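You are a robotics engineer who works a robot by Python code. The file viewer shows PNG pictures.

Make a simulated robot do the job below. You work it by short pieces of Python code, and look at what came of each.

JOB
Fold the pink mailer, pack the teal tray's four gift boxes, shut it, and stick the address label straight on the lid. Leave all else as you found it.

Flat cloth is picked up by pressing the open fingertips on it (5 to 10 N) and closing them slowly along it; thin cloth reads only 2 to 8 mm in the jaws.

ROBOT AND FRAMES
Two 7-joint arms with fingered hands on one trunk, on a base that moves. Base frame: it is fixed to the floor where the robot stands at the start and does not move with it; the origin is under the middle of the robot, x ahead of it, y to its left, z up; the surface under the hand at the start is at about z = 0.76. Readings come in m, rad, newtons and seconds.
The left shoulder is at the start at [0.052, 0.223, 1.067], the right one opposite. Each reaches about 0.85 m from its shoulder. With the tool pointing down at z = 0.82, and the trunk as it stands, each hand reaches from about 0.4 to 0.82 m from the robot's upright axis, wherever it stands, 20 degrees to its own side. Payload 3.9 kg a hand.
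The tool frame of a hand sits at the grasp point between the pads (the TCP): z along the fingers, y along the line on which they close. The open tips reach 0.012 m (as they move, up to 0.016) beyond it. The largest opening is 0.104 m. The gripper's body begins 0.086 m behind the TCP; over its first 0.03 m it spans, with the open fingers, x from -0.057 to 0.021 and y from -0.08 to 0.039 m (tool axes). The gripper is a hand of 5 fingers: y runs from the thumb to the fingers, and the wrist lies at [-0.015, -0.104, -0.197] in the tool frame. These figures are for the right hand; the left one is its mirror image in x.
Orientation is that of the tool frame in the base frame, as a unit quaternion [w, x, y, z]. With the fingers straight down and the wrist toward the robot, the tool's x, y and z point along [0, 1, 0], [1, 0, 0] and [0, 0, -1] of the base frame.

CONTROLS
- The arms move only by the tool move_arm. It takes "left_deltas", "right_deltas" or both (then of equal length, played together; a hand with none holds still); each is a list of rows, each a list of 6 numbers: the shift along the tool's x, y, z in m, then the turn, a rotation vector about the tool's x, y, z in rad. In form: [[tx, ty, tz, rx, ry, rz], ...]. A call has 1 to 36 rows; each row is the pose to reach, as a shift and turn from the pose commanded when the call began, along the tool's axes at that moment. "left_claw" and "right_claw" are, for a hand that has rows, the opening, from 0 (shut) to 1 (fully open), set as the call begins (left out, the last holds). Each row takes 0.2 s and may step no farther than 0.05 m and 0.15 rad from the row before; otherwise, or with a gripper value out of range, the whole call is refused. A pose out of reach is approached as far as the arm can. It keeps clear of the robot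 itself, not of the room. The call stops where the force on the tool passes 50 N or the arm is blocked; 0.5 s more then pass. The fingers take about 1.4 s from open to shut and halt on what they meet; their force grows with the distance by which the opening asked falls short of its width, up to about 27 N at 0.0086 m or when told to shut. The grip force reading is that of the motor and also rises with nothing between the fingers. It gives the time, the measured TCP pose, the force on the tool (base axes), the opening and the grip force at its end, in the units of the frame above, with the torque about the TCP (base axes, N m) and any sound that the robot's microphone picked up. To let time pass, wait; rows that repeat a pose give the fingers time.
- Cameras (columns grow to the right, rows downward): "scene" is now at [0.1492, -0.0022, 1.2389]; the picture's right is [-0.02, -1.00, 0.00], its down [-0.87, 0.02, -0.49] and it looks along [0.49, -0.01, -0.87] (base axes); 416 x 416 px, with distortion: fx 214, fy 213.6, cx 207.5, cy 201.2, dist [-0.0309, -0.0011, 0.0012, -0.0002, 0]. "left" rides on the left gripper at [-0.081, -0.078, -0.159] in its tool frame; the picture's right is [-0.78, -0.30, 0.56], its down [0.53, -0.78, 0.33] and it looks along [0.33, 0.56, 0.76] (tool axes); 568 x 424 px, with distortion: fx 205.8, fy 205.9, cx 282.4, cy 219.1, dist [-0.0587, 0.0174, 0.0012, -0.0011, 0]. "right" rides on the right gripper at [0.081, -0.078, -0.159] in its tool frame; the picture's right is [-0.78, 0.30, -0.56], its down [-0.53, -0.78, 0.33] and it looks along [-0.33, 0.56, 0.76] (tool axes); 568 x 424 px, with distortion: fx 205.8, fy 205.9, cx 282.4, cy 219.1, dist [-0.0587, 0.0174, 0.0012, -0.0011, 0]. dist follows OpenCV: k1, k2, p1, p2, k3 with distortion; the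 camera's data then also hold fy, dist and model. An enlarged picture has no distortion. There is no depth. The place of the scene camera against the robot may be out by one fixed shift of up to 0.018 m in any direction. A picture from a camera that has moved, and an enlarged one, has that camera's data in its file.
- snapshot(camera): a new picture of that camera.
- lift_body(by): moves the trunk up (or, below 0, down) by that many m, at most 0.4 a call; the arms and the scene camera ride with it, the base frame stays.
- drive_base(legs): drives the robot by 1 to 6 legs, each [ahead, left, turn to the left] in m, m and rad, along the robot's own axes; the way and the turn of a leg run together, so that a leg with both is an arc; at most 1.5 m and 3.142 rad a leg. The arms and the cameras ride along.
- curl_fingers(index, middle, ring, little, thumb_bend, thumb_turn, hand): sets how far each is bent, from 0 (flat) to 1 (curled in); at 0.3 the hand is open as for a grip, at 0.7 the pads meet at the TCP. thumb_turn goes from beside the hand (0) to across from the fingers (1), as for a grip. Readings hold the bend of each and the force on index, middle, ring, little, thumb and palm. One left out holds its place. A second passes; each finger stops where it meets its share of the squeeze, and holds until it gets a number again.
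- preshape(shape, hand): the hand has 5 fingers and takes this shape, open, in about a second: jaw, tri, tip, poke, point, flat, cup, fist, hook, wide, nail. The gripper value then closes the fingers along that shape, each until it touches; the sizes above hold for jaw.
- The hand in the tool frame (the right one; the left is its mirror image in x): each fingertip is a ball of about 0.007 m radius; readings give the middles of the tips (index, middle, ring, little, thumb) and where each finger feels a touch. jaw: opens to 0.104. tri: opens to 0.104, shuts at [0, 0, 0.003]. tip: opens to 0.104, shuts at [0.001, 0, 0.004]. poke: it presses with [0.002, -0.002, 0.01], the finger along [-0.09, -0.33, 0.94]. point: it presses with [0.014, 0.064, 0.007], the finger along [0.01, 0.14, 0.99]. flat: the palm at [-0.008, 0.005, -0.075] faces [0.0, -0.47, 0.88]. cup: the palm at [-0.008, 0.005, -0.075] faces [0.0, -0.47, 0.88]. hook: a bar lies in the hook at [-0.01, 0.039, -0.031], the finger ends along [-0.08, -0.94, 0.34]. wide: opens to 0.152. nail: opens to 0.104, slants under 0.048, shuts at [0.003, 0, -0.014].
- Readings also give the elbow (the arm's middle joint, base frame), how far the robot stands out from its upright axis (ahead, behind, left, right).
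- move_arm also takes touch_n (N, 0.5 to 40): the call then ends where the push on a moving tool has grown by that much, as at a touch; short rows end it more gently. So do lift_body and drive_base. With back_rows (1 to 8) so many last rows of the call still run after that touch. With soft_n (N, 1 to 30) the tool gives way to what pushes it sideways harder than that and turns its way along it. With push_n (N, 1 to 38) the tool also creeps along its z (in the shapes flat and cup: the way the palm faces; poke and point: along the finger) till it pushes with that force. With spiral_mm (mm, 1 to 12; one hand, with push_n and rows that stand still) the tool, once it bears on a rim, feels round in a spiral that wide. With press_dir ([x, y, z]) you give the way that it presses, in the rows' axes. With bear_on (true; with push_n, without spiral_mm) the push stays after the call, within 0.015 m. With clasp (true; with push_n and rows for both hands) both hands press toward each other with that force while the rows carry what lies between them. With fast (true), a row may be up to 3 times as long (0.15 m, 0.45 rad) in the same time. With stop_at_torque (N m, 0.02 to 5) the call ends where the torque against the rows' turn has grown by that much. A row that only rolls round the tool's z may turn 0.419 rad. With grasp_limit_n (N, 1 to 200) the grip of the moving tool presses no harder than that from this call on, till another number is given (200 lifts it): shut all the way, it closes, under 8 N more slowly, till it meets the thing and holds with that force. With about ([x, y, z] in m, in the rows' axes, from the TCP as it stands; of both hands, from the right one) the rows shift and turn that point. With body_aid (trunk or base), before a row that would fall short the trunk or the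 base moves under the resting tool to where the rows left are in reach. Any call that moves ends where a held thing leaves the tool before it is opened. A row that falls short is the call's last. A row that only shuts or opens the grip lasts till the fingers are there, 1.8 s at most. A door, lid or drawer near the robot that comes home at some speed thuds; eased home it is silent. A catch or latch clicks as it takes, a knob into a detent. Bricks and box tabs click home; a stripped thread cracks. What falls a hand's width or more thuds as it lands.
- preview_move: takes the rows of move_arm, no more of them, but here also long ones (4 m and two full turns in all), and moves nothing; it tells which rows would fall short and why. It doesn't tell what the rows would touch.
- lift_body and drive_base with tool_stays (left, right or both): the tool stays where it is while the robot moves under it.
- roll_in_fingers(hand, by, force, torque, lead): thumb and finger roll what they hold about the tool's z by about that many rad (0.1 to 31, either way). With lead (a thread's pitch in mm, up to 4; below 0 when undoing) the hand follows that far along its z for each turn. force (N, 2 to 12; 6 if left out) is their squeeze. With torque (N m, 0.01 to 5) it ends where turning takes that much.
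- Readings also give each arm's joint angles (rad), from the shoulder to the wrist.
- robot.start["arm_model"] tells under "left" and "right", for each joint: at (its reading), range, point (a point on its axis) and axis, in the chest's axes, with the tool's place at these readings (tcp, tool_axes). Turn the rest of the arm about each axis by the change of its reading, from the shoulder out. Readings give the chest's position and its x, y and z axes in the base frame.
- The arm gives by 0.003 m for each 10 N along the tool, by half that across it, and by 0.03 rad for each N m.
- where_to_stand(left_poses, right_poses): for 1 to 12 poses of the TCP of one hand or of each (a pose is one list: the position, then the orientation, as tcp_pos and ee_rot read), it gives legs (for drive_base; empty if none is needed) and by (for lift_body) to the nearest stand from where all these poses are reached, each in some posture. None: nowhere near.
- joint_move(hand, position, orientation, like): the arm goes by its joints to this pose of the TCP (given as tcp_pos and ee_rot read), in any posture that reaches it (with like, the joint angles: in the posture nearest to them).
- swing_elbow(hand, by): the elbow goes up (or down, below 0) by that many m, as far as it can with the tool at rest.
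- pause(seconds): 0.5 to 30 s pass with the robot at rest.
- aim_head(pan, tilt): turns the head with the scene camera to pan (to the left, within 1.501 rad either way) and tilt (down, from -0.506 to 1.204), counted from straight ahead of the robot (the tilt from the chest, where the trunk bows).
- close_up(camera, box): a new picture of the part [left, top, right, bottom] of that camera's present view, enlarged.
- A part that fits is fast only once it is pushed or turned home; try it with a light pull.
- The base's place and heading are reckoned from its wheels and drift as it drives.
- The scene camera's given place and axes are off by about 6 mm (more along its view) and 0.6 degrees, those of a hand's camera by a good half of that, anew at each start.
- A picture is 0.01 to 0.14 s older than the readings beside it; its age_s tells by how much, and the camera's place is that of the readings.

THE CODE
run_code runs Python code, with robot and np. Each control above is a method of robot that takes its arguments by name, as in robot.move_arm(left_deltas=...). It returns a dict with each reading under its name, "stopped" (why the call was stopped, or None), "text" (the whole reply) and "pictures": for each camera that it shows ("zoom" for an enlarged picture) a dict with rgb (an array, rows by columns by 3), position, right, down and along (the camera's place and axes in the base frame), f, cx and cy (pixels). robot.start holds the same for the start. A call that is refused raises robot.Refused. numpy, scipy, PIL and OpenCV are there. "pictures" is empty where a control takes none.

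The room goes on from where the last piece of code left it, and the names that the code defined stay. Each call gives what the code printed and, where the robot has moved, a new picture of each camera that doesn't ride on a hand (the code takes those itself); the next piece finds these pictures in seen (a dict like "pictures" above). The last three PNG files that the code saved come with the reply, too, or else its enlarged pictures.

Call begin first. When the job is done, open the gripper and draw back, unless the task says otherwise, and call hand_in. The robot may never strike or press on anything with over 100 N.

Request:
begin()

```text
The code runs in /workdir/runs/start0.
clock: 0.0
left_tcp_pos: [0.465, 0.1718, 0.9761]
left_ee_rot: [-0.001, 0.707, 0.707, -0.001]
left_wrist_force: [0.1, 0.9, 0.3]
left_wrist_torque: [0.01, 0.03, -0.01]
left_gripper_width: 0.1039
left_gripper_force: 0.0
left_shape: jaw
left_bend: [0.3, 0.3, 0.3, 0.3, 0.3, 0.97]
left_finger forces: [0.0, 0.0, 0.1, 0.0, 0.1, 0.0]
left_fingertips: [[-0.0057, 0.0588, 0.0032], [0.0107, 0.059, 0.0042], [0.028, 0.0601, 0.0001], [0.0438, 0.0572, -0.019], [-0.0003, -0.0587, 0.0021]]
left_joint angles: [1.344, 0.668, -0.71, 2.18, 0.963, -2.011, 1.028]
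left_elbow: [0.3034, 0.4162, 0.9854]
right_tcp_pos: [0.4431, -0.2497, 0.9566]
right_ee_rot: [-0.001, 0.707, 0.707, -0.001]
right_wrist_force: [-0.4, -0.6, -0.2]
right_wrist_torque: [-0.02, 0.0, 0.0]
right_gripper_width: 0.1036
right_gripper_force: 0.0
right_shape: jaw
right_bend: [0.3, 0.3, 0.3, 0.3, 0.3, 0.97]
right_finger forces: [0.0, 0.0, 0.1, 0.0, 0.0, 0.1]
right_fingertips: [[0.0058, 0.0583, 0.0035], [-0.011, 0.059, 0.0042], [-0.0284, 0.0592, 0.0], [-0.0433, 0.0569, -0.0193], [0.0, -0.0594, 0.0023]]
right_joint angles: [1.049, 0.806, -0.367, 2.276, 0.962, -2.009, 0.812]
right_elbow: [0.244, -0.4518, 0.9385]
trunk travel left (down, up): [-0.189, 0.202]
robot x, y, heading: [0.0007, 0.0024, 0.001]
stands out: [0.541, 0.419, 0.493, 0.533]
chest position: [0.0149, -0.0016, 1.0716]
chest axes: [[0.9891, 0.0, -0.1473], [0.0, 1.0, 0.0003], [0.1473, -0.0003, 0.9891]]
head pan, tilt: [-0.021, 0.915]
at 0 s; pictures: scene
```

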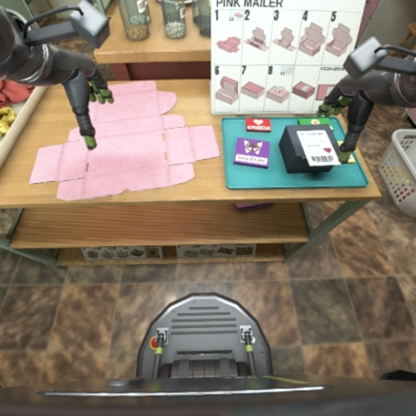

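```python
from PIL import Image
import cv2, json
print(robot.start.keys())
print({k:(v if k!='rgb' else v.shape) for k,v in robot.start['pictures']['scene'].items()})
print(robot.start['arm_model'])
r=robot.close_up(camera='scene', box=[205,0,375,120])
print(r['text'])
Image.fromarray(r['pictures']['zoom']['rgb']).save('a.png')
r=robot.close_up(camera='scene', box=[215,100,385,200])
Image.fromarray(r['pictures']['zoom']['rgb']).save('b.png')
r=robot.close_up(camera='scene', box=[20,60,230,210])
Image.fromarray(r['pictures']['zoom']['rgb']).save('c.png')
```

```text
dict_keys(['stopped', 'text', 'clock', 'left_tcp_pos', 'left_ee_rot', 'left_wrist_force', 'left_wrist_torque', 'left_gripper_width', 'left_gripper_force', 'left_shape', 'left_bend', 'left_finger forces', 'left_fingertips', 'left_joint angles', 'left_elbow', 'right_tcp_pos', 'right_ee_rot', 'right_wrist_force', 'right_wrist_torque', 'right_gripper_width', 'right_gripper_force', 'right_shape', 'right_bend', 'right_finger forces', 'right_fingertips', 'right_joint angles', 'right_elbow', 'trunk travel left (down, up)', 'robot x, y, heading', 'stands out', 'chest position', 'chest axes', 'head pan, tilt', 'pictures', 'arm_model'])
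{'position': array([ 0.1492, -0.0022,  1.2389]), 'right': array([-0.0208, -0.9998,  0.0028]), 'down': array([-0.8736,  0.0169, -0.4863]), 'along': array([ 0.4862, -0.0126, -0.8738]), 'f': 214.0, 'cx': 207.5, 'cy': 201.2, 'fy': 213.6, 'dist': array([-0.0309, -0.0011,  0.0012, -0.0002,  0.    ]), 'model': 'radial', 'age_s': 0.039, 'rgb': (416, 416, 3)}
{'left': {'at': [1.34478, 0.66916, -0.71035, 2.17939, 0.96272, -2.01132, 1.02765], 'range': [[-1.15192, 2.96706], [-0.40143, 2.56563], [-2.56563, 2.56563], [0.03491, 2.51327], [-2.86234, 2.86234], [-2.00713, 2.00713], [-3.00197, 3.00197]], 'point': [[0.0382, 0.1539, 0.0004], [0.0382, 0.2234, 0.0004], [0.1134, 0.2843, -0.0168], [0.3, 0.4163, -0.0439], [0.3214, 0.3458, 0.0219], [0.3265, 0.1866, 0.1519], [0.3657, 0.1866, 0.1134]], 'axis': [[0.0, -1.0, 0.0003], [0.2226, 0.0003, 0.9749], [-0.7647, -0.6202, 0.1748], [0.3133, -0.5949, -0.7402], [-0.0247, 0.7741, -0.6326], [-0.6003, -0.5175, -0.6098], [-0.7125, -0.0003, 0.7016]], 'slides': [False, False, False, False, False, False, False], 'tcp': [0.4588, 0.1716, -0.0278], 'tool_axes': [[-0.0007, 1.0, -0.0003], [0.9892, 0.0008, 0.1468], [0.1468, -0.0002, -0.9892]]}, 'right': {'at': [1.04842, 0.80617, -0.36704, 2.27661, 0.96115, -2.00852, 0.8121], 'range': [[-1.15192, 2.96706], [-0.40143, 2.56563], [-2.56563, 2.56563], [0.03491, 2.51327], [-2.86234, 2.86234], [-2.00713, 2.00713], [-3.00197, 3.00197]], 'point': [[0.0382, -0.1532, 0.0005], [0.0382, -0.2227, 0.0005], [0.0972, -0.2937, -0.0333], [0.2487, -0.4542, -0.0986], [0.2798, -0.3983, -0.0233], [0.3076, -0.2632, 0.1292], [0.3468, -0.2632, 0.0906]], 'axis': [[0.0, -1.0, 0.0003], [-0.4975, -0.0002, -0.8674], [0.6004, -0.7218, -0.3442], [-0.4058, -0.6459, 0.6466], [0.1349, 0.6574, 0.7414], [0.5087, -0.688, 0.5175], [0.7129, -0.0003, -0.7012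]], 'slides': [False, False, False, False, False, False, False], 'tcp': [0.4399, -0.2482, -0.0506], 'tool_axes': [[0.0002, 1.0, -0.0003], [0.9891, -0.0002, 0.1474], [0.1474, -0.0003, -0.9891]]}}
2.30 times; it has an f, cx and cy of its own
at 0 s; pictures: a.png, b.png, c.png
```

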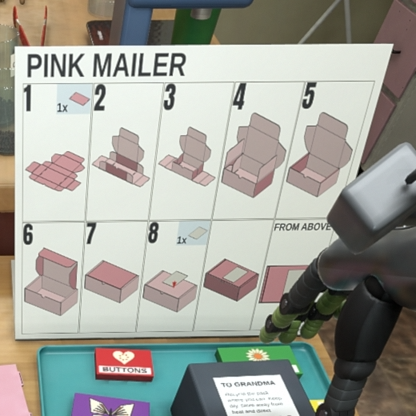

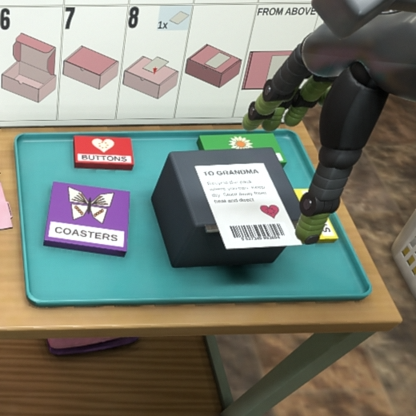

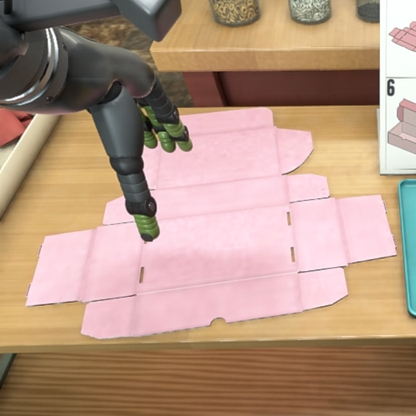

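```python
def save(r,name,cam=None,scale=1):
    p=r['pictures']; cam=cam or list(p.keys())[0]
    im=Image.fromarray(p[cam]['rgb'])
    if scale!=1: im=im.resize((int(im.width*scale),int(im.height*scale)),Image.LANCZOS)
    im.save(name); return p[cam]
def zoom(box,name,cam='scene',scale=2):
    r=robot.close_up(camera=cam,box=box)
    return save(r,name,'zoom',scale)
zoom([210,8,285,65],'a.png')
zoom([280,8,355,65],'b.png')
zoom([210,60,300,115],'c.png')
```

```text
at 0 s; pictures: a.png, b.png, c.png
```

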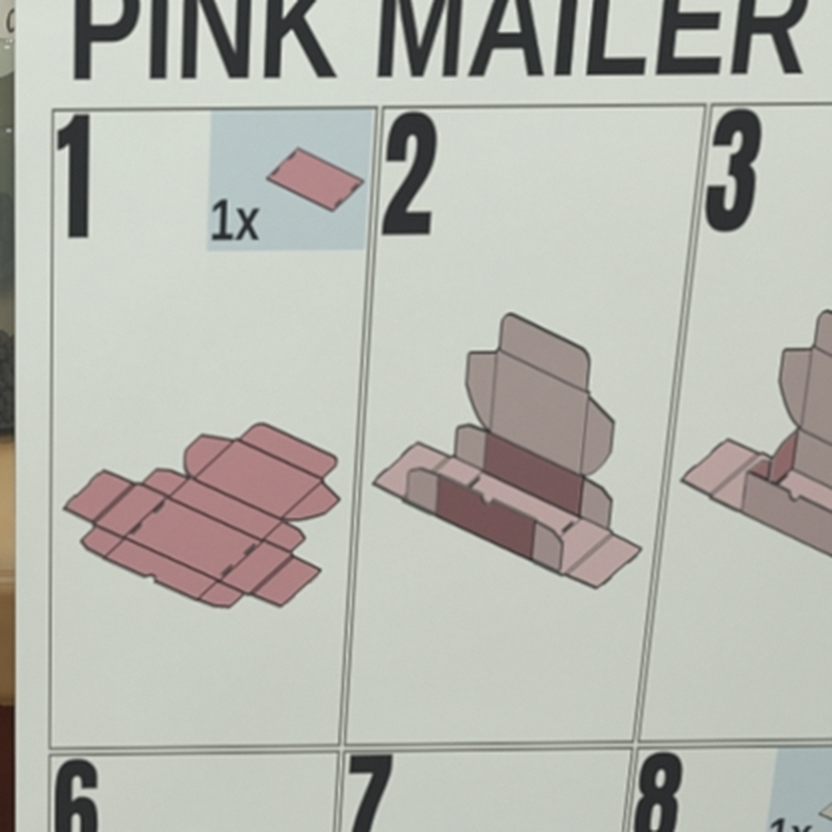

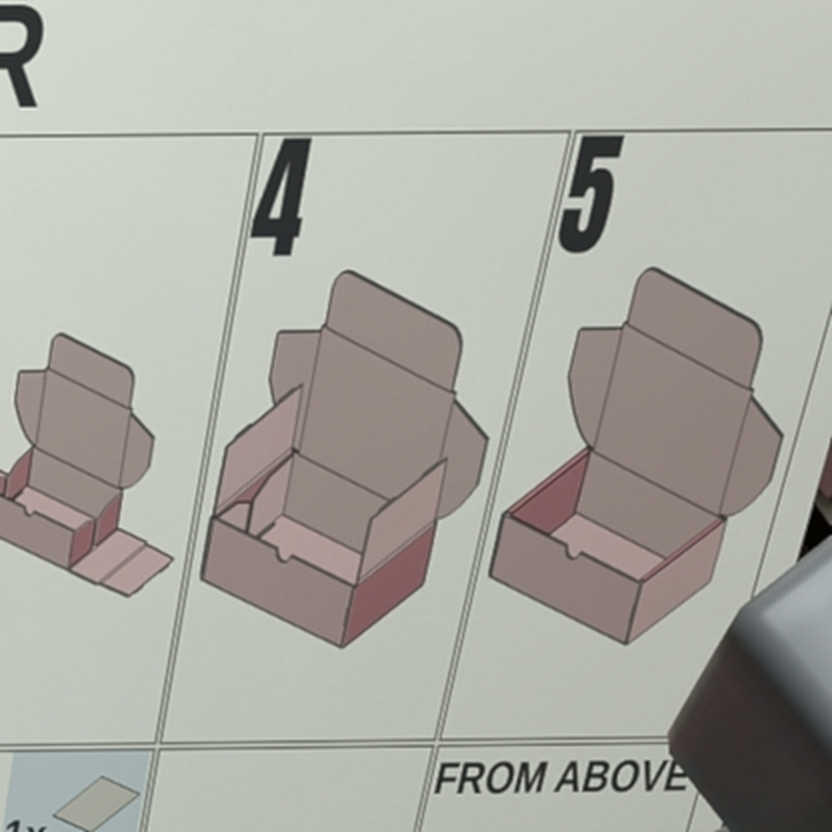

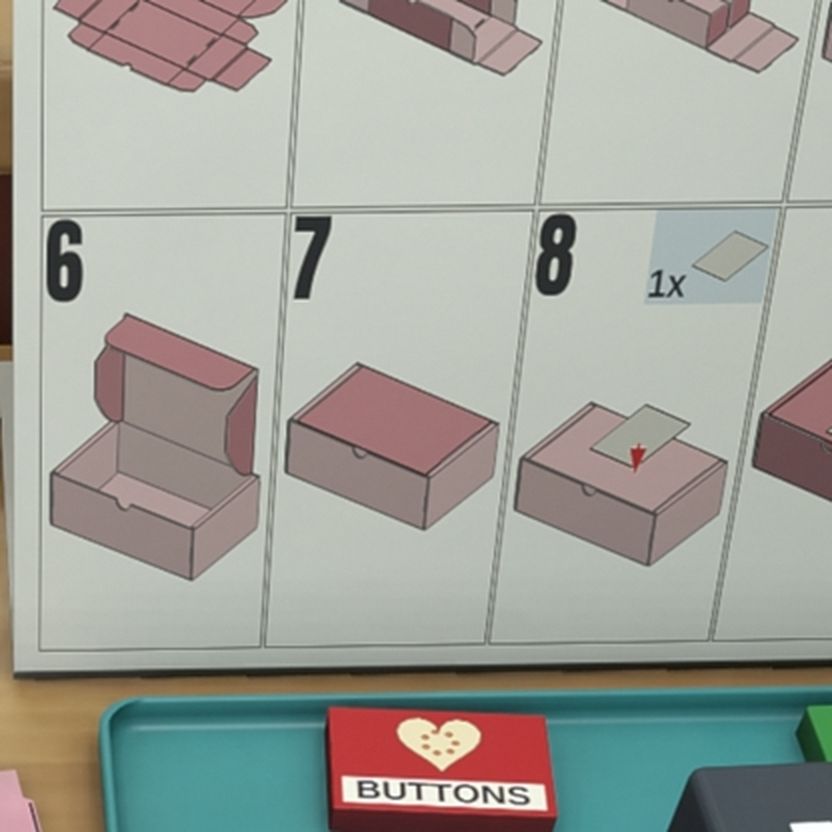

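```python
a=save(robot.snapshot(camera='left'),'a.png',scale=1.6)
b=save(robot.snapshot(camera='right'),'b.png',scale=1.6)
print({k:v for k,v in a.items() if k!='rgb'})
```

```text
{'position': array([0.388 , 0.0898, 1.1357]), 'right': array([-0.2978, -0.7763, -0.5556]), 'down': array([-0.7779,  0.5346, -0.3301]), 'along': array([ 0.5534,  0.3338, -0.7631]), 'f': 205.8, 'cx': 282.4, 'cy': 219.1, 'fy': 205.9, 'dist': array([-0.0587,  0.0174,  0.0012, -0.0011,  0.    ]), 'model': 'radial', 'age_s': 0.031}
at 0 s; pictures: a.png, b.png
```

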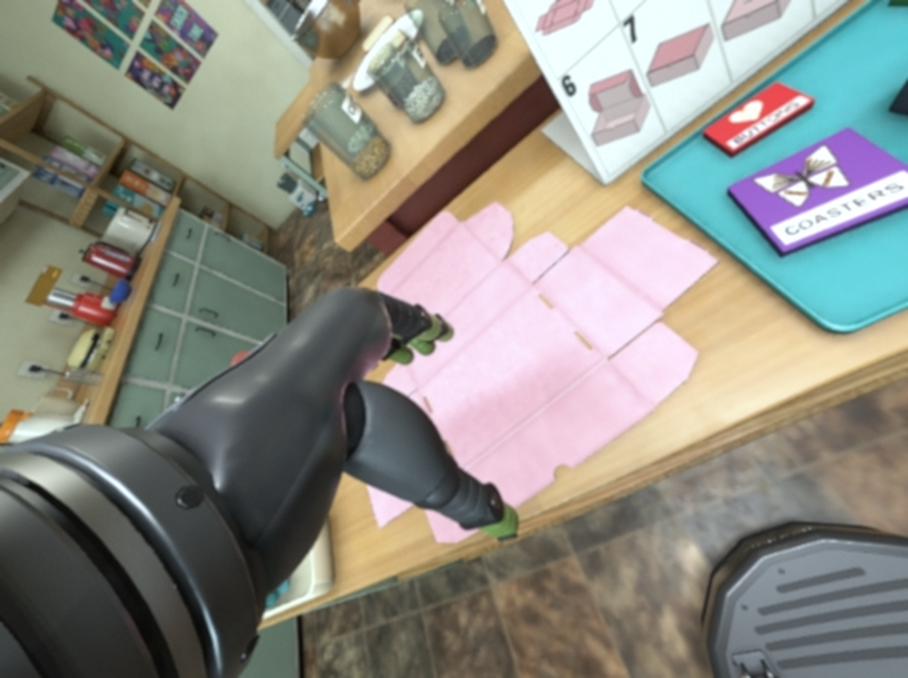

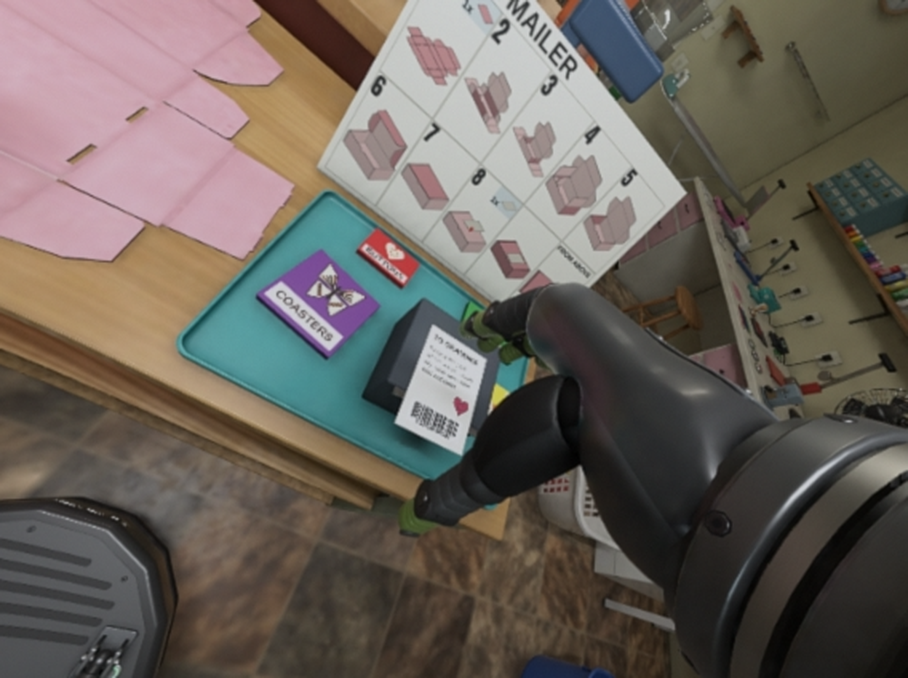

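```python
import time
from scipy.spatial.transform import Rotation as Rot
from scipy.spatial.transform import Slerp
from PIL import ImageDraw
np.set_printoptions(precision=4,suppress=True,linewidth=160)
def q2R(q): return Rot.from_quat([q[1],q[2],q[3],q[0]]).as_matrix()
def R2q(R):
    q=Rot.from_matrix(R).as_quat(); return [float(q[3]),float(q[0]),float(q[1]),float(q[2])]
def camK(c):
    return np.array([[c['f'],0,c['cx']],[0,c.get('fy',c['f']),c['cy']],[0,0,1.]]), np.array(c.get('dist',np.zeros(5)) if c.get('dist',None) is not None else np.zeros(5),float)
def camR(c): return np.array([c['right'],c['down'],c['along']],float)
def proj(c,P):
    P=np.atleast_2d(np.array(P,float)); X=(P-np.array(c['position']))@camR(c).T
    K,d=camK(c); z=np.maximum(X[:,2],1e-3); x=X[:,0]/z; y=X[:,1]/z; r2=x*x+y*y
    k=1+d[0]*r2+d[1]*r2**2+d[4]*r2**3
    xd=x*k+2*d[2]*x*y+d[3]*(r2+2*x*x); yd=y*k+d[2]*(r2+2*y*y)+2*d[3]*x*y
    uv=np.stack([K[0,0]*xd+K[0,2],K[1,1]*yd+K[1,2]],1)
    uv[(X[:,2]<0.01)|(r2>4.5)]=-1000
    return uv
def ray(c,uv):
    K,d=camK(c); n=cv2.undistortPointsIter(np.array(uv,float).reshape(-1,1,2),K,d,None,None,(cv2.TERM_CRITERIA_COUNT|cv2.TERM_CRITERIA_EPS,50,1e-9)).reshape(-1,2)
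    v=np.c_[n,np.ones(len(n))]@camR(c); return v/np.linalg.norm(v,axis=1,keepdims=True)
def onz(c,uv,z):
    v=ray(c,uv); p=np.array(c['position']); return p+v*((z-p[2])/v[:,2])[:,None]
def tri(obs):
    A=np.zeros((3,3));b=np.zeros(3)
    for c,uv in obs:
        v=ray(c,uv)[0];M=np.eye(3)-np.outer(v,v);A+=M;b+=M@np.array(c['position'])
    X=np.linalg.solve(A,b)
    return X,[float(np.linalg.norm(np.cross(X-np.array(c['position']),ray(c,uv)[0]))) for c,uv in obs]
def ortho(c,z,xr,yr,res=0.0005,name=None,grid=0.05):
    xs=np.arange(xr[1],xr[0],-res); ys=np.arange(yr[1],yr[0],-res)
    X,Y=np.meshgrid(xs,ys,indexing='ij'); uv=proj(c,np.c_[X.ravel(),Y.ravel(),np.full(X.size,z)])
    im=cv2.remap(c['rgb'],uv[:,0].reshape(X.shape).astype(np.float32),uv[:,1].reshape(X.shape).astype(np.float32),cv2.INTER_CUBIC)
    if name:
        I=Image.fromarray(im); d=ImageDraw.Draw(I,'RGBA')
        if grid:
            for x in np.arange(np.ceil(xr[0]/grid)*grid,xr[1],grid):
                v=(xr[1]-x)/res; d.line([(0,v),(I.width,v)],fill=(0,0,255,60)); d.text((2,v),'%.2f'%x,fill=(0,0,160,255))
            for y in np.arange(np.ceil(yr[0]/grid)*grid,yr[1],grid):
                u=(yr[1]-y)/res; d.line([(u,0),(u,I.height)],fill=(0,0,255,60)); d.text((u+2,2),'%.2f'%y,fill=(0,0,160,255))
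        I.save(name)
    return im
def snap(cam): 
    return robot.snapshot(camera=cam)['pictures'][cam]
S0=snap('scene');L0=snap('left');R0=snap('right')
ortho(S0,0.76,(0.35,0.9),(-0.5,0.55),0.001,'a.png')
ortho(L0,0.76,(0.35,0.9),(-0.5,0.55),0.001,'b.png')
ortho(R0,0.76,(0.35,0.9),(-0.5,0.55),0.001,'c.png')
```

```text
at 0 s; pictures: a.png, b.png, c.png
```

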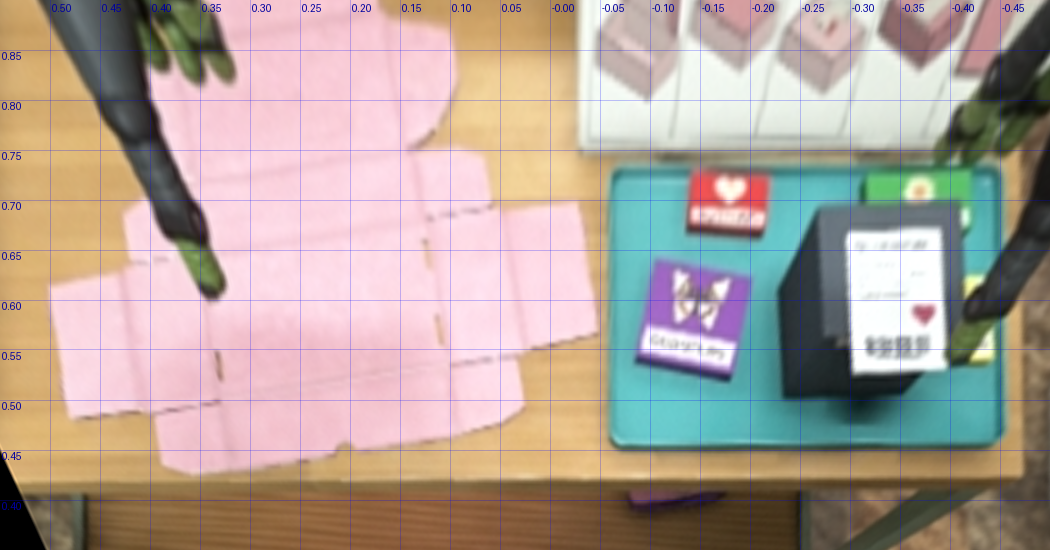

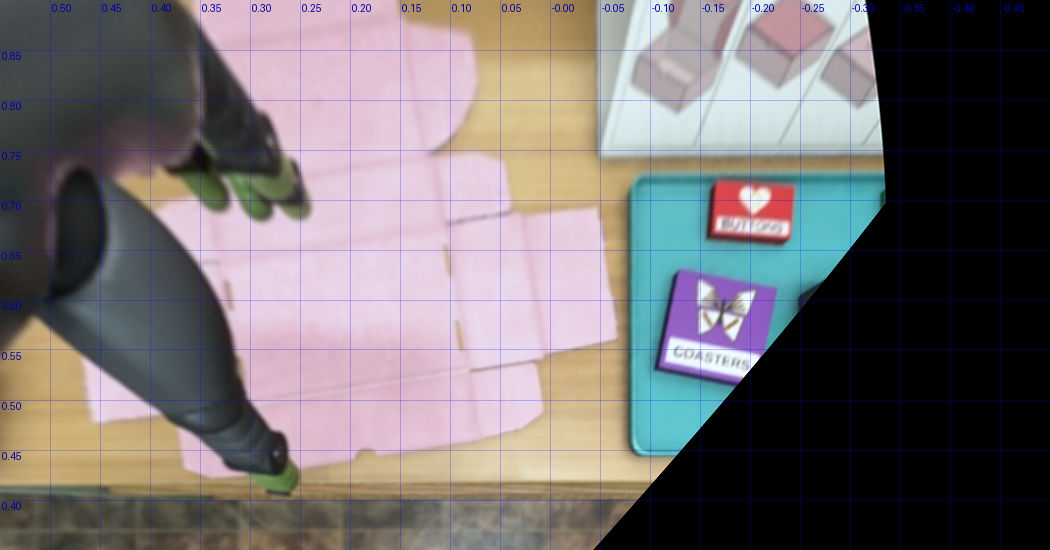

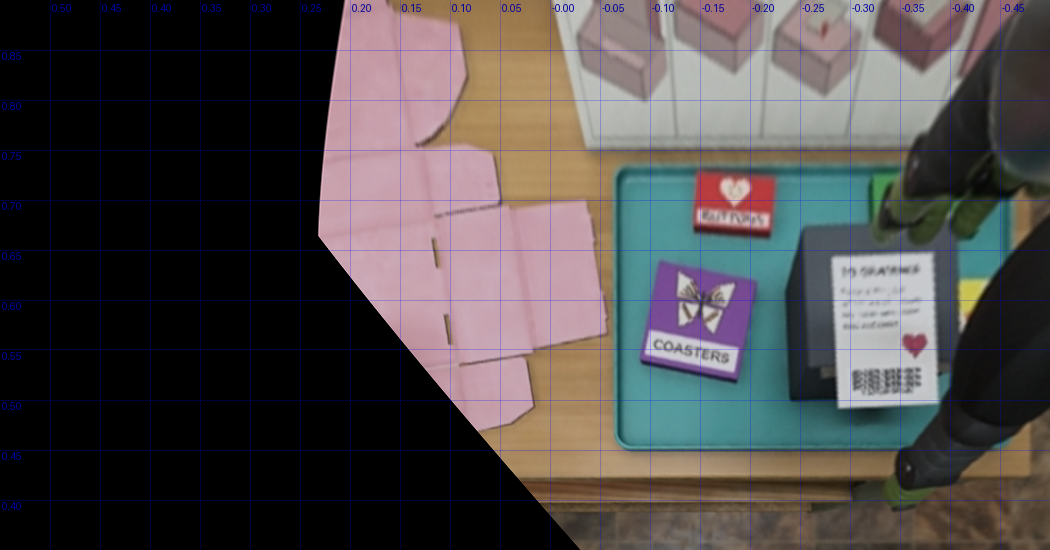

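```python
ST=dict(robot.start)
def upd(r):
    global ST
    for k,v in r.items():
        if k not in('pictures',): ST[k]=v
    return r
def pose(h): return np.array(ST[h+'_tcp_pos'],float), q2R(ST[h+'_ee_rot'])
RD=np.array([[0,1,0],[1,0,0],[0,0,-1.]]).T
def rotv(v,deg): 
    v=np.array(v,float); return Rot.from_rotvec(v/np.linalg.norm(v)*np.radians(deg)).as_matrix()
def Rz(d): return rotv([0,0,1],d)
def Ry(d): return rotv([0,1,0],d)
def Rx(d): return rotv([1,0,0],d)
def tips(h):
    p,R=pose(h); return p+np.array(ST[h+'_fingertips'])@R.T
def interp(p0,R0,wps,ds=0.03,da=0.12):
    out=[]
    for p,R in wps:
        p=np.array(p,float)
        ang=np.linalg.norm(Rot.from_matrix(R0.T@R).as_rotvec())
        n=max(1,int(np.ceil(np.linalg.norm(p-p0)/ds-1e-6)),int(np.ceil(ang/da-1e-6)))
        rv=Rot.from_matrix(R0.T@R).as_rotvec()
        for i in range(1,n+1):
            t=i/n; out.append((p0+(p-p0)*t,R0@Rot.from_rotvec(rv*t).as_matrix()))
        p0,R0=p,R
    return out
def torows(p0,R0,ps):
    return [[float(x) for x in np.r_[R0.T@(p-p0),Rot.from_matrix(R0.T@R).as_rotvec()]] for p,R in ps]
def brief(r,hs=('left','right')):
    if r.get('stopped'): print('STOP:',r['stopped'])
    t=r['text']
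    extra=[l for l in t.split('\n') if not any(l.startswith(k) for k in ('left_','right_','clock','trunk','robot x','stands','chest','head','at '))]
    if extra: print(' | '.join(extra))
    for h in hs:
        print(' ',h,np.array(ST[h+'_tcp_pos']),'F',ST[h+'_wrist_force'],'w',ST[h+'_gripper_width'],'ff',ST[h+'_finger forces'])
r=upd(robot.pause(seconds=0.5)); print(r['text'])
pl,Rl=pose('left'); pr,Rr=pose('right')
rl=torows(pl,Rl,interp(pl,Rl,[([0.42,0.50,1.02],Rz(30)@RD)]))
pv=robot.preview_move(left_deltas=rl); print(pv)
rr=torows(pr,Rr,interp(pr,Rr,[([0.40,-0.48,1.02],Rz(-30)@RD)]))
pv=robot.preview_move(right_deltas=rr); print(pv)
```

```text
clock: 0.5
left_tcp_pos: [0.465, 0.1716, 0.9759]
left_ee_rot: [-0.002, 0.706, 0.708, -0.001]
left_wrist_force: [0.3, 0.3, 0.6]
left_mean force: [0.17, 0.38, 0.02]
left_wrist_torque: [0.01, 0.01, -0.02]
left_gripper_width: 0.1039
left_gripper_force: 0.0
left_shape: jaw
left_bend: [0.3, 0.3, 0.3, 0.3, 0.3, 0.97]
left_finger forces: [0.0, 0.0, 0.0, 0.0, 0.0, 0.0]
left_fingertips: [[-0.0057, 0.0588, 0.0032], [0.0107, 0.059, 0.0042], [0.028, 0.0601, 0.0001], [0.0438, 0.0572, -0.019], [-0.0003, -0.0587, 0.0021]]
left_joint angles: [1.346, 0.668, -0.71, 2.178, 0.963, -2.012, 1.028]
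left_elbow: [0.3034, 0.4162, 0.9854]
right_tcp_pos: [0.4431, -0.25, 0.9565]
right_ee_rot: [-0.001, 0.707, 0.707, -0.001]
right_wrist_force: [-0.3, 0.7, 0.5]
right_mean force: [-0.04, -0.01, -0.14]
right_wrist_torque: [-0.01, 0.02, 0.0]
right_gripper_width: 0.1036
right_gripper_force: 0.1
right_shape: jaw
right_bend: [0.3, 0.3, 0.3, 0.3, 0.3, 0.97]
right_finger forces: [0.0, 0.0, 0.1, 0.0, 0.0, 0.0]
right_fingertips: [[0.0058, 0.0583, 0.0035], [-0.011, 0.059, 0.0042], [-0.0284, 0.0592, 0.0], [-0.0433, 0.0569, -0.0193], [0.0, -0.0594, 0.0023]]
right_joint angles: [1.047, 0.806, -0.367, 2.276, 0.962, -2.009, 0.812]
right_elbow: [0.244, -0.4518, 0.9385]
trunk travel left (down, up): [-0.189, 0.202]
robot x, y, heading: [0.0007, 0.0024, 0.001]
stands out: [0.541, 0.419, 0.493, 0.534]
chest position: [0.0149, -0.0017, 1.0716]
chest axes: [[0.9891, 0.0001, -0.1473], [0.0, 1.0, 0.0003], [0.1473, -0.0003, 0.9891]]
head pan, tilt: [-0.021, 0.915]
{'stopped': None, 'text': 'every row is in reach\nleft fingertips at the last pose, as now bent (base frame): [[0.473, 0.524, 1.017], [0.465, 0.539, 1.016], [0.458, 0.554, 1.02], [0.448, 0.566, 1.039], [0.368, 0.47, 1.018]]', 'every row is in reach': '', 'left fingertips at the last pose, as now bent (base frame)': [[0.473, 0.524, 1.017], [0.465, 0.539, 1.016], [0.458, 0.554, 1.02], [0.448, 0.566, 1.039], [0.368, 0.47, 1.018]], 'pictures': {}}
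{'stopped': None, 'text': 'every row is in reach\nright fingertips at the last pose, as now bent (base frame): [[0.452, -0.502, 1.018], [0.444, -0.518, 1.016], [0.436, -0.532, 1.02], [0.427, -0.544, 1.039], [0.348, -0.449, 1.018]]', 'every row is in reach': '', 'right fingertips at the last pose, as now bent (base frame)': [[0.452, -0.502, 1.018], [0.444, -0.518, 1.016], [0.436, -0.532, 1.02], [0.427, -0.544, 1.039], [0.348, -0.449, 1.018]], 'pictures': {}}
at 1 s; pictures: scene
```

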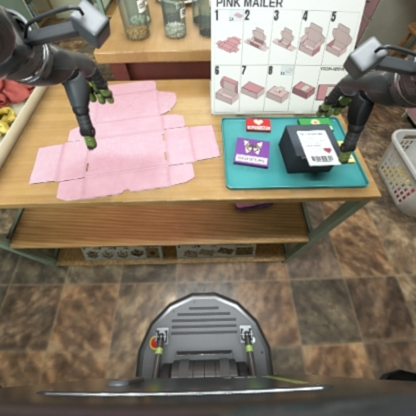

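```python
r=upd(robot.aim_head(pan=0.8,tilt=0.6)); save(r,'a.png',scale=2)
r=upd(robot.aim_head(pan=-0.8,tilt=0.6)); save(r,'b.png',scale=2)
r=upd(robot.aim_head(pan=0.0,tilt=0.5)); save(r,'c.png',scale=2)
```

```text
Traceback (most recent call last):
  File "code6", line 2, in <module>
    r=upd(robot.aim_head(pan=0.8,tilt=0.6)); save(r,'a.png',scale=2)
                                             ~~~~^^^^^^^^^^^^^^^^^^^
  File "code2", line 3, in save
    p=r['pictures']; cam=cam or list(p.keys())[0]
                                ~~~~~~~~~~~~~~^^^
IndexError: list index out of range
at 2 s; pictures: scene
```

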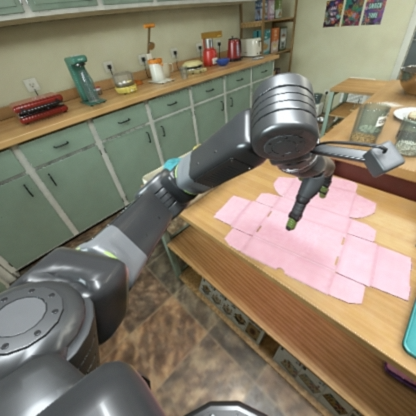

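```python
def shot(cam,name,scale=2):
    return save(robot.snapshot(camera=cam),name,cam,scale)
r=upd(robot.aim_head(pan=-0.8,tilt=0.6)); shot('scene','b.png')
r=upd(robot.aim_head(pan=0.0,tilt=0.5)); shot('scene','c.png')
```

```text
at 6 s; pictures: scene, b.png, c.png
```

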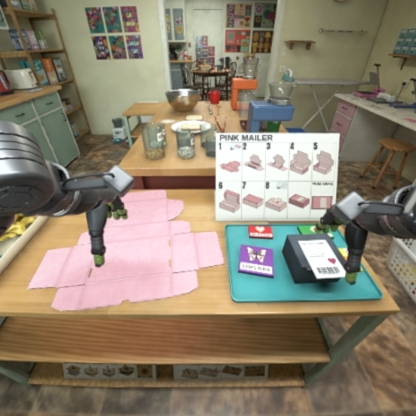

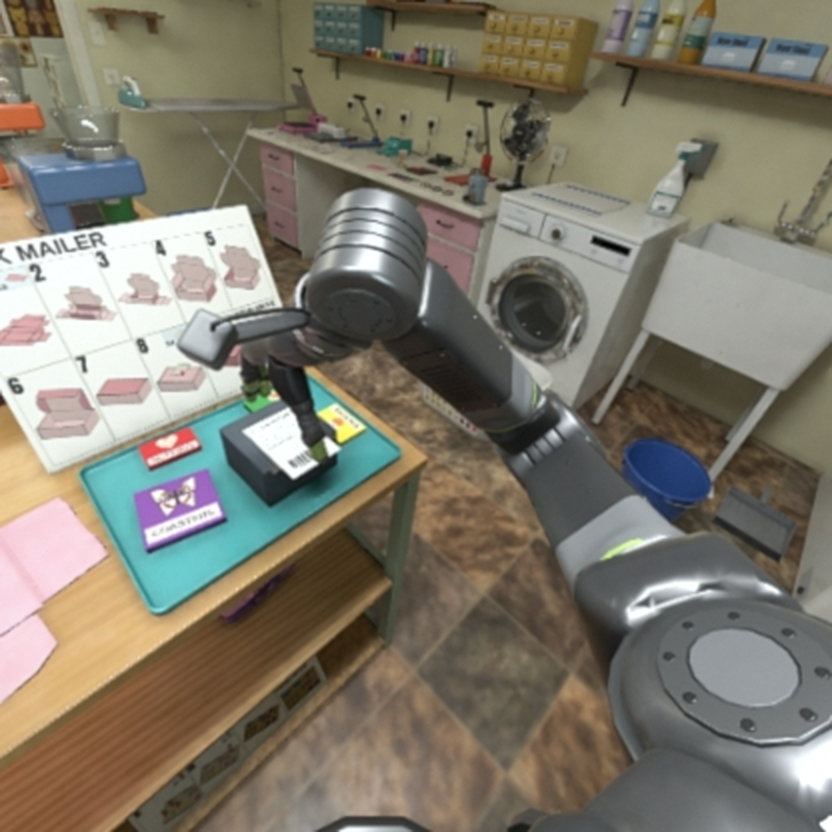

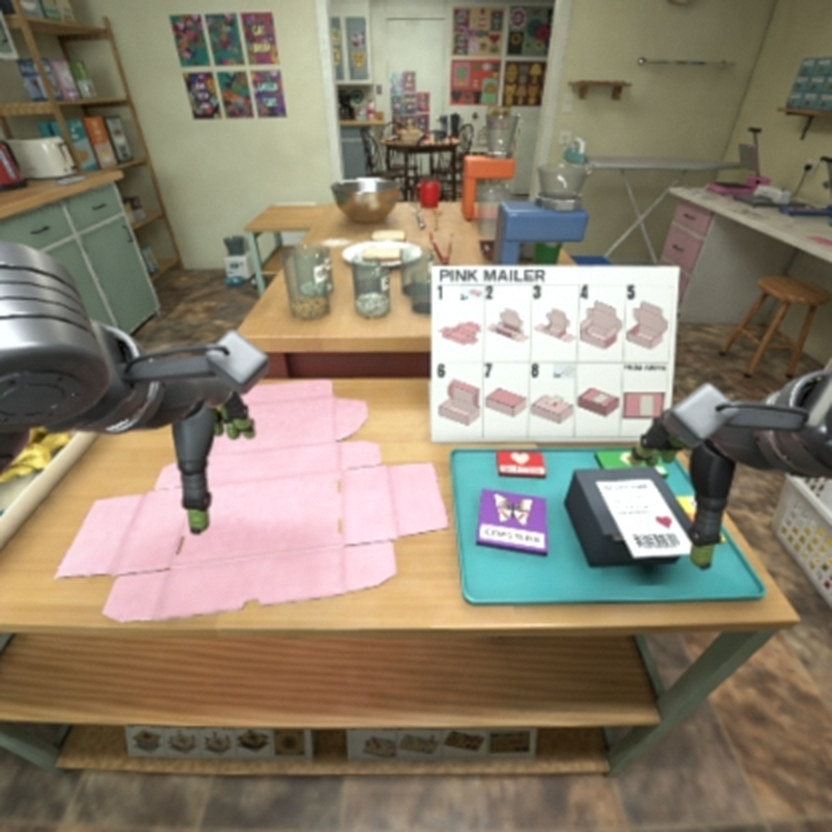

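```python
CMD={}
def mv(L=None,R=None,ds=0.03,da=0.12,hold=0,quiet=False,base=None,**kw):
    """L,R: lists of (pos,Rot) waypoints in base frame, measured pose as the reference"""
    ps={};p0={}
    for h,w in (('left',L),('right',R)):
        if w is None: continue
        if isinstance(w,tuple): w=[w]
        p0[h]=base[h] if base and h in base else pose(h)
        ps[h]=interp(*p0[h],w,ds,da)
    n=max(len(v) for v in ps.values())
    for h in ps:
        if len(ps[h])<n:   # stretch
            src=[p0[h]]+ps[h]; m=len(src)-1; new=[]
            for i in range(1,n+1):
                t=i*m/n; j=min(int(t),m-1); f=t-j
                a,b=src[j],src[j+1]
                new.append((a[0]+(b[0]-a[0])*f,a[1]@Rot.from_rotvec(Rot.from_matrix(a[1].T@b[1]).as_rotvec()*f).as_matrix()))
            ps[h]=new
        ps[h]+= [ps[h][-1]]*hold
    n+=hold; i=0; r=None
    while i<n:
        args={h+'_deltas':torows(*p0[h],ps[h][i:i+36]) for h in ps}
        r=upd(robot.move_arm(**args,**kw))
        for h in ps: p0[h]=ps[h][min(i+35,n-1)]; CMD[h]=p0[h]
        i+=36
        if r['stopped']: break
    if not quiet: brief(r,list(ps))
    return r
r=mv(L=([0.40,0.52,1.02],Rz(30)@RD),R=([0.38,-0.50,1.02],Rz(-30)@RD))
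upd(robot.aim_head(pan=0.3,tilt=0.75))
S1=shot('scene','a.png')
```

```text
left joints allow a turn about the tool's z of: [1.92, -0.524] | right joints allow a turn about the tool's z of: [2.793, -1.92]
  left [0.3998 0.5207 1.0208] F [0.7, 0.0, 0.2] w 0.1039 ff [0.0, 0.1, 0.1, 0.0, 0.1, 0.0]
  right [ 0.3782 -0.4982  1.0196] F [0.1, 0.5, -0.2] w 0.1036 ff [0.0, 0.0, 0.0, 0.0, 0.0, 0.1]
at 11 s; pictures: scene, a.png
```

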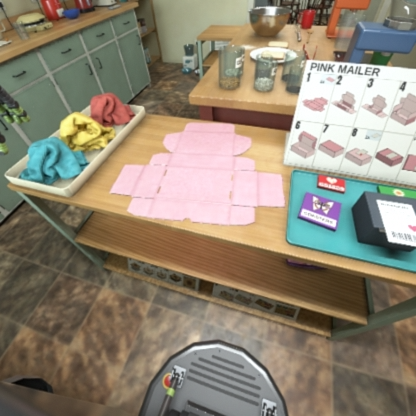

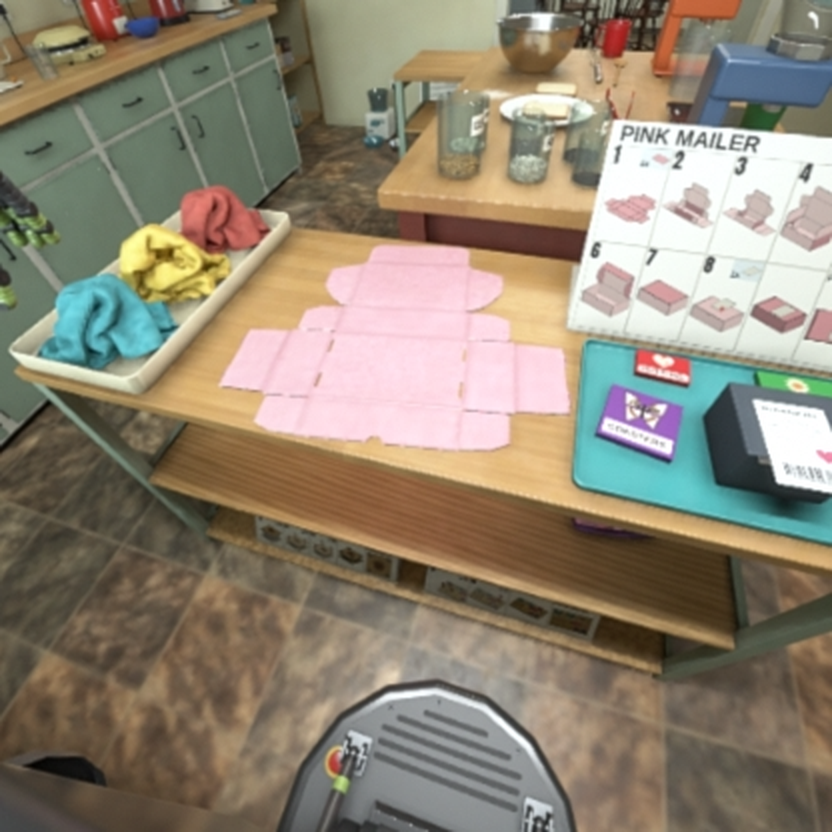

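```python
def zoomP(P,cam='scene',pad=6,c=None,name=None,scale=2):
    c=c or snap(cam); uv=proj(c,P); H,W=c['rgb'].shape[:2]
    lo=uv.min(0)-pad; hi=uv.max(0)+pad
    box=[int(max(0,lo[0])),int(max(0,lo[1])),int(min(W,hi[0])),int(min(H,hi[1]))]
    r=robot.close_up(camera=cam,box=box); z=r['pictures']['zoom']
    if name: save(r,name,'zoom',scale)
    return z
def drawgrid(im,xr,yr,res,grid,name):
    I=Image.fromarray(im); d=ImageDraw.Draw(I,'RGBA')
    if grid:
        for x in np.arange(np.ceil(xr[0]/grid)*grid,xr[1],grid):
            v=(xr[1]-x)/res; d.line([(0,v),(I.width,v)],fill=(0,0,255,50)); d.text((2,v),'%.2f'%x,fill=(0,0,160,255))
        for y in np.arange(np.ceil(yr[0]/grid)*grid,yr[1],grid):
            u=(yr[1]-y)/res; d.line([(u,0),(u,I.height)],fill=(0,0,255,50)); d.text((u+2,2),'%.2f'%y,fill=(0,0,160,255))
    I.save(name)
def mosaic(z,xr,yr,res=0.0005,tile=0.2,cam='scene',name=None,grid=0.05,fix=None):
    c=snap(cam)
    xs=np.arange(xr[1],xr[0],-res); ys=np.arange(yr[1],yr[0],-res)
    out=np.zeros((len(xs),len(ys),3),np.uint8); n=int(tile/res); zs=[]
    for i in range(0,len(xs),n):
        for j in range(0,len(ys),n):
            X,Y=np.meshgrid(xs[i:i+n],ys[j:j+n],indexing='ij'); P=np.c_[X.ravel(),Y.ravel(),np.full(X.size,z)]
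            cs=[[X[a,b],Y[a,b],z] for a in(0,-1) for b in(0,-1)]
            try: t=zoomP(cs,cam,6,c)
            except Exception as e: print(e); continue
            if fix: t=fix(t)
            zs.append(t); uv=proj(t,P)
            out[i:i+n,j:j+n]=cv2.remap(t['rgb'],uv[:,0].reshape(X.shape).astype(np.float32),uv[:,1].reshape(X.shape).astype(np.float32),cv2.INTER_CUBIC)
    if name: drawgrid(out,xr,yr,res,grid,name)
    return out,zs
M1,zs=mosaic(0.76,(0.40,1.0),(-0.06,0.54),0.0005,0.2,name='a.png')
print({k:v for k,v in zs[0].items() if k!='rgb'},zs[0]['rgb'].shape)
zoomP([[0.42,0.52,0.76],[0.42,0.25,0.76],[0.65,0.52,0.76],[0.65,0.25,0.76]],name='b.png')
zoomP([[0.42,-0.04,0.76],[0.42,0.2,0.76],[0.72,-0.04,0.76],[0.72,0.2,0.76]],name='c.png')
```

```text
{'position': array([0.157 , 0.03  , 1.2508]), 'right': array([ 0.2938, -0.9548, -0.0441]), 'down': array([-0.7527, -0.2027, -0.6263]), 'along': array([ 0.5891,  0.2172, -0.7783]), 'f': 1205.1, 'cx': 418.5, 'cy': 647.6, 'age_s': 0.035} (416, 416, 3)
at 11 s; pictures: a.png, b.png, c.png
```

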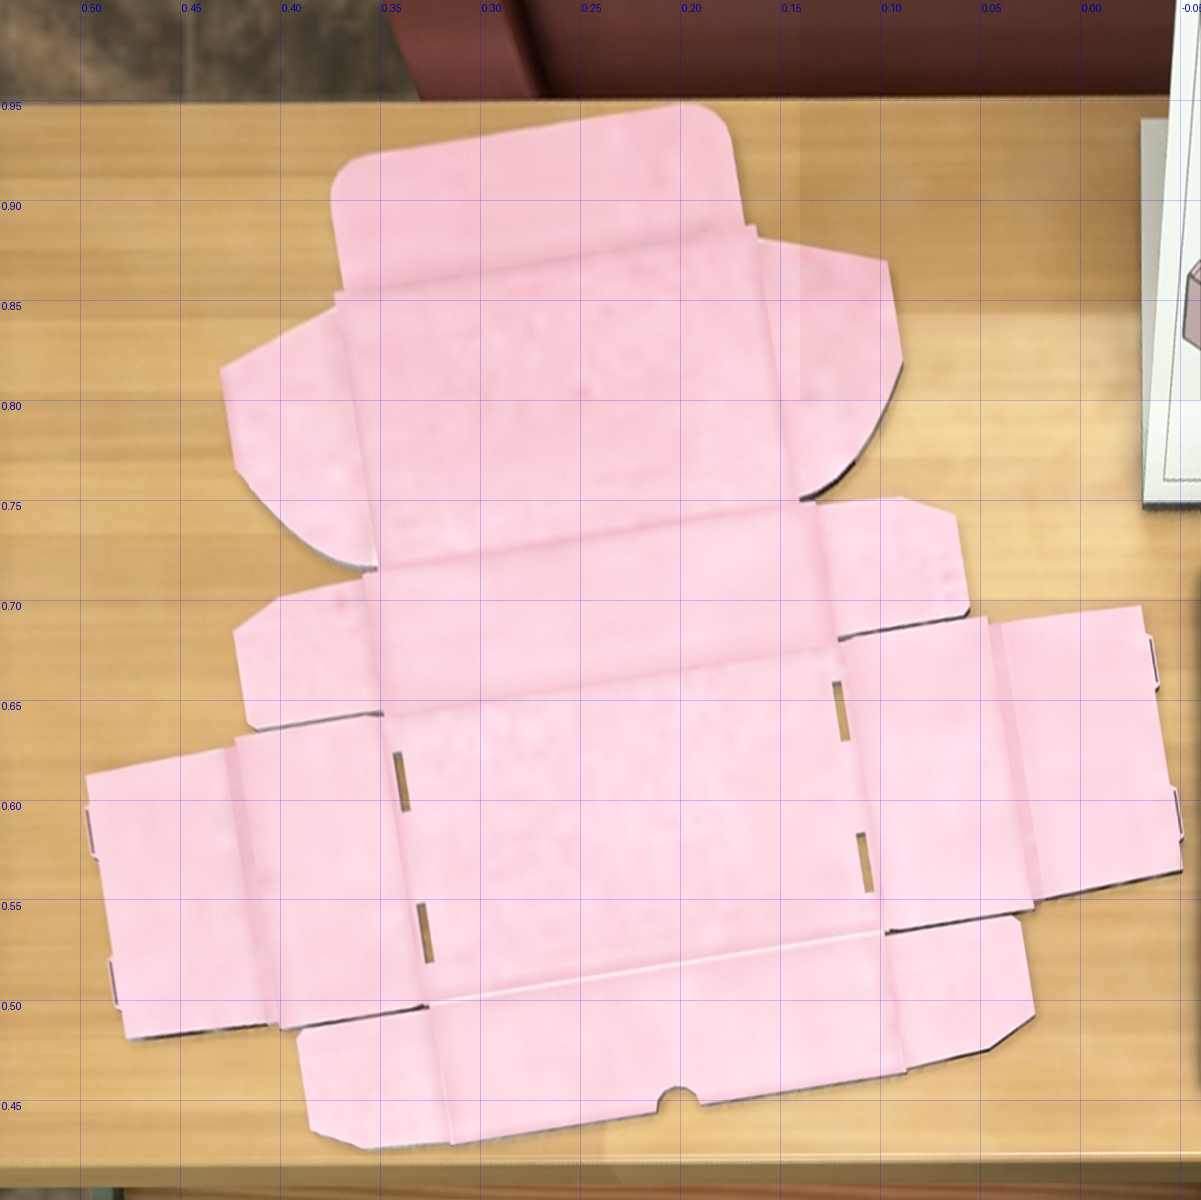

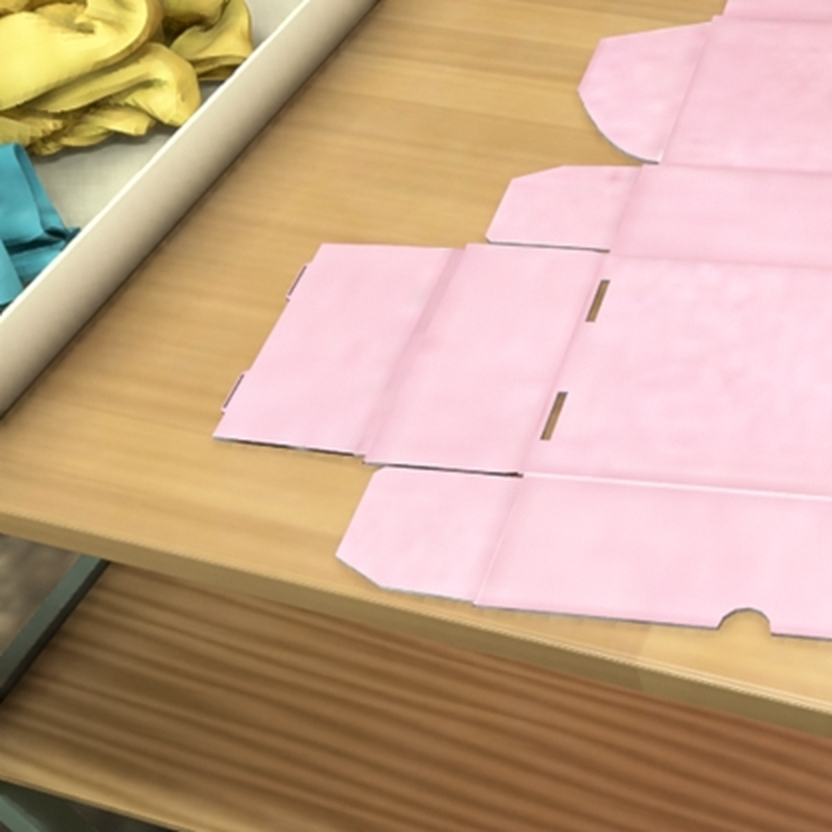

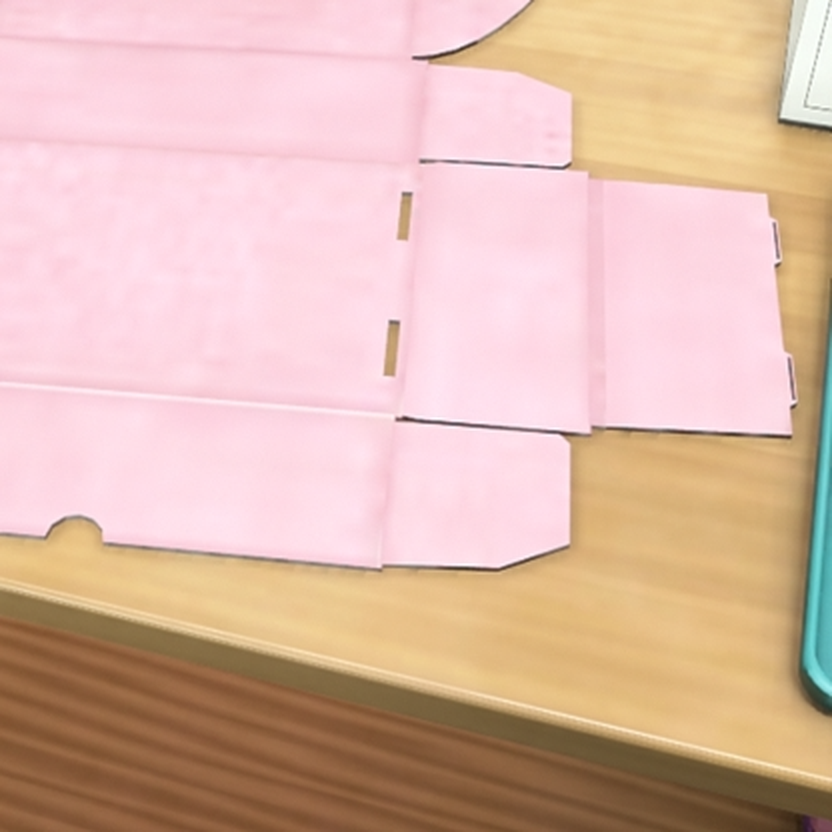

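```python
print(onz(S1,[[215,341]],0.25),onz(S1,[[215,341]],0.15), onz(S1,[[205,301]],0.15))
upd(robot.aim_head(pan=-0.35,tilt=0.75))
S2=snap('scene')
M2,zs2=mosaic(0.76,(0.40,0.80),(-0.52,-0.02),0.0005,0.2,name='a.png')
zoomP([[0.45,-0.2,0.76],[0.45,-0.46,0.76],[0.75,-0.2,0.8],[0.75,-0.46,0.8]],name='b.png')
zoomP([[0.76,-0.3,0.76],[0.76,-0.46,0.76],[0.8,-0.3,0.9],[0.8,-0.46,0.9]],name='c.png')
```

```text
[[0.2418 0.0711 0.25  ]] [[0.2503 0.0752 0.15  ]] [[0.3954 0.1668 0.15  ]]
at 12 s; pictures: scene, a.png, b.png, c.png
```

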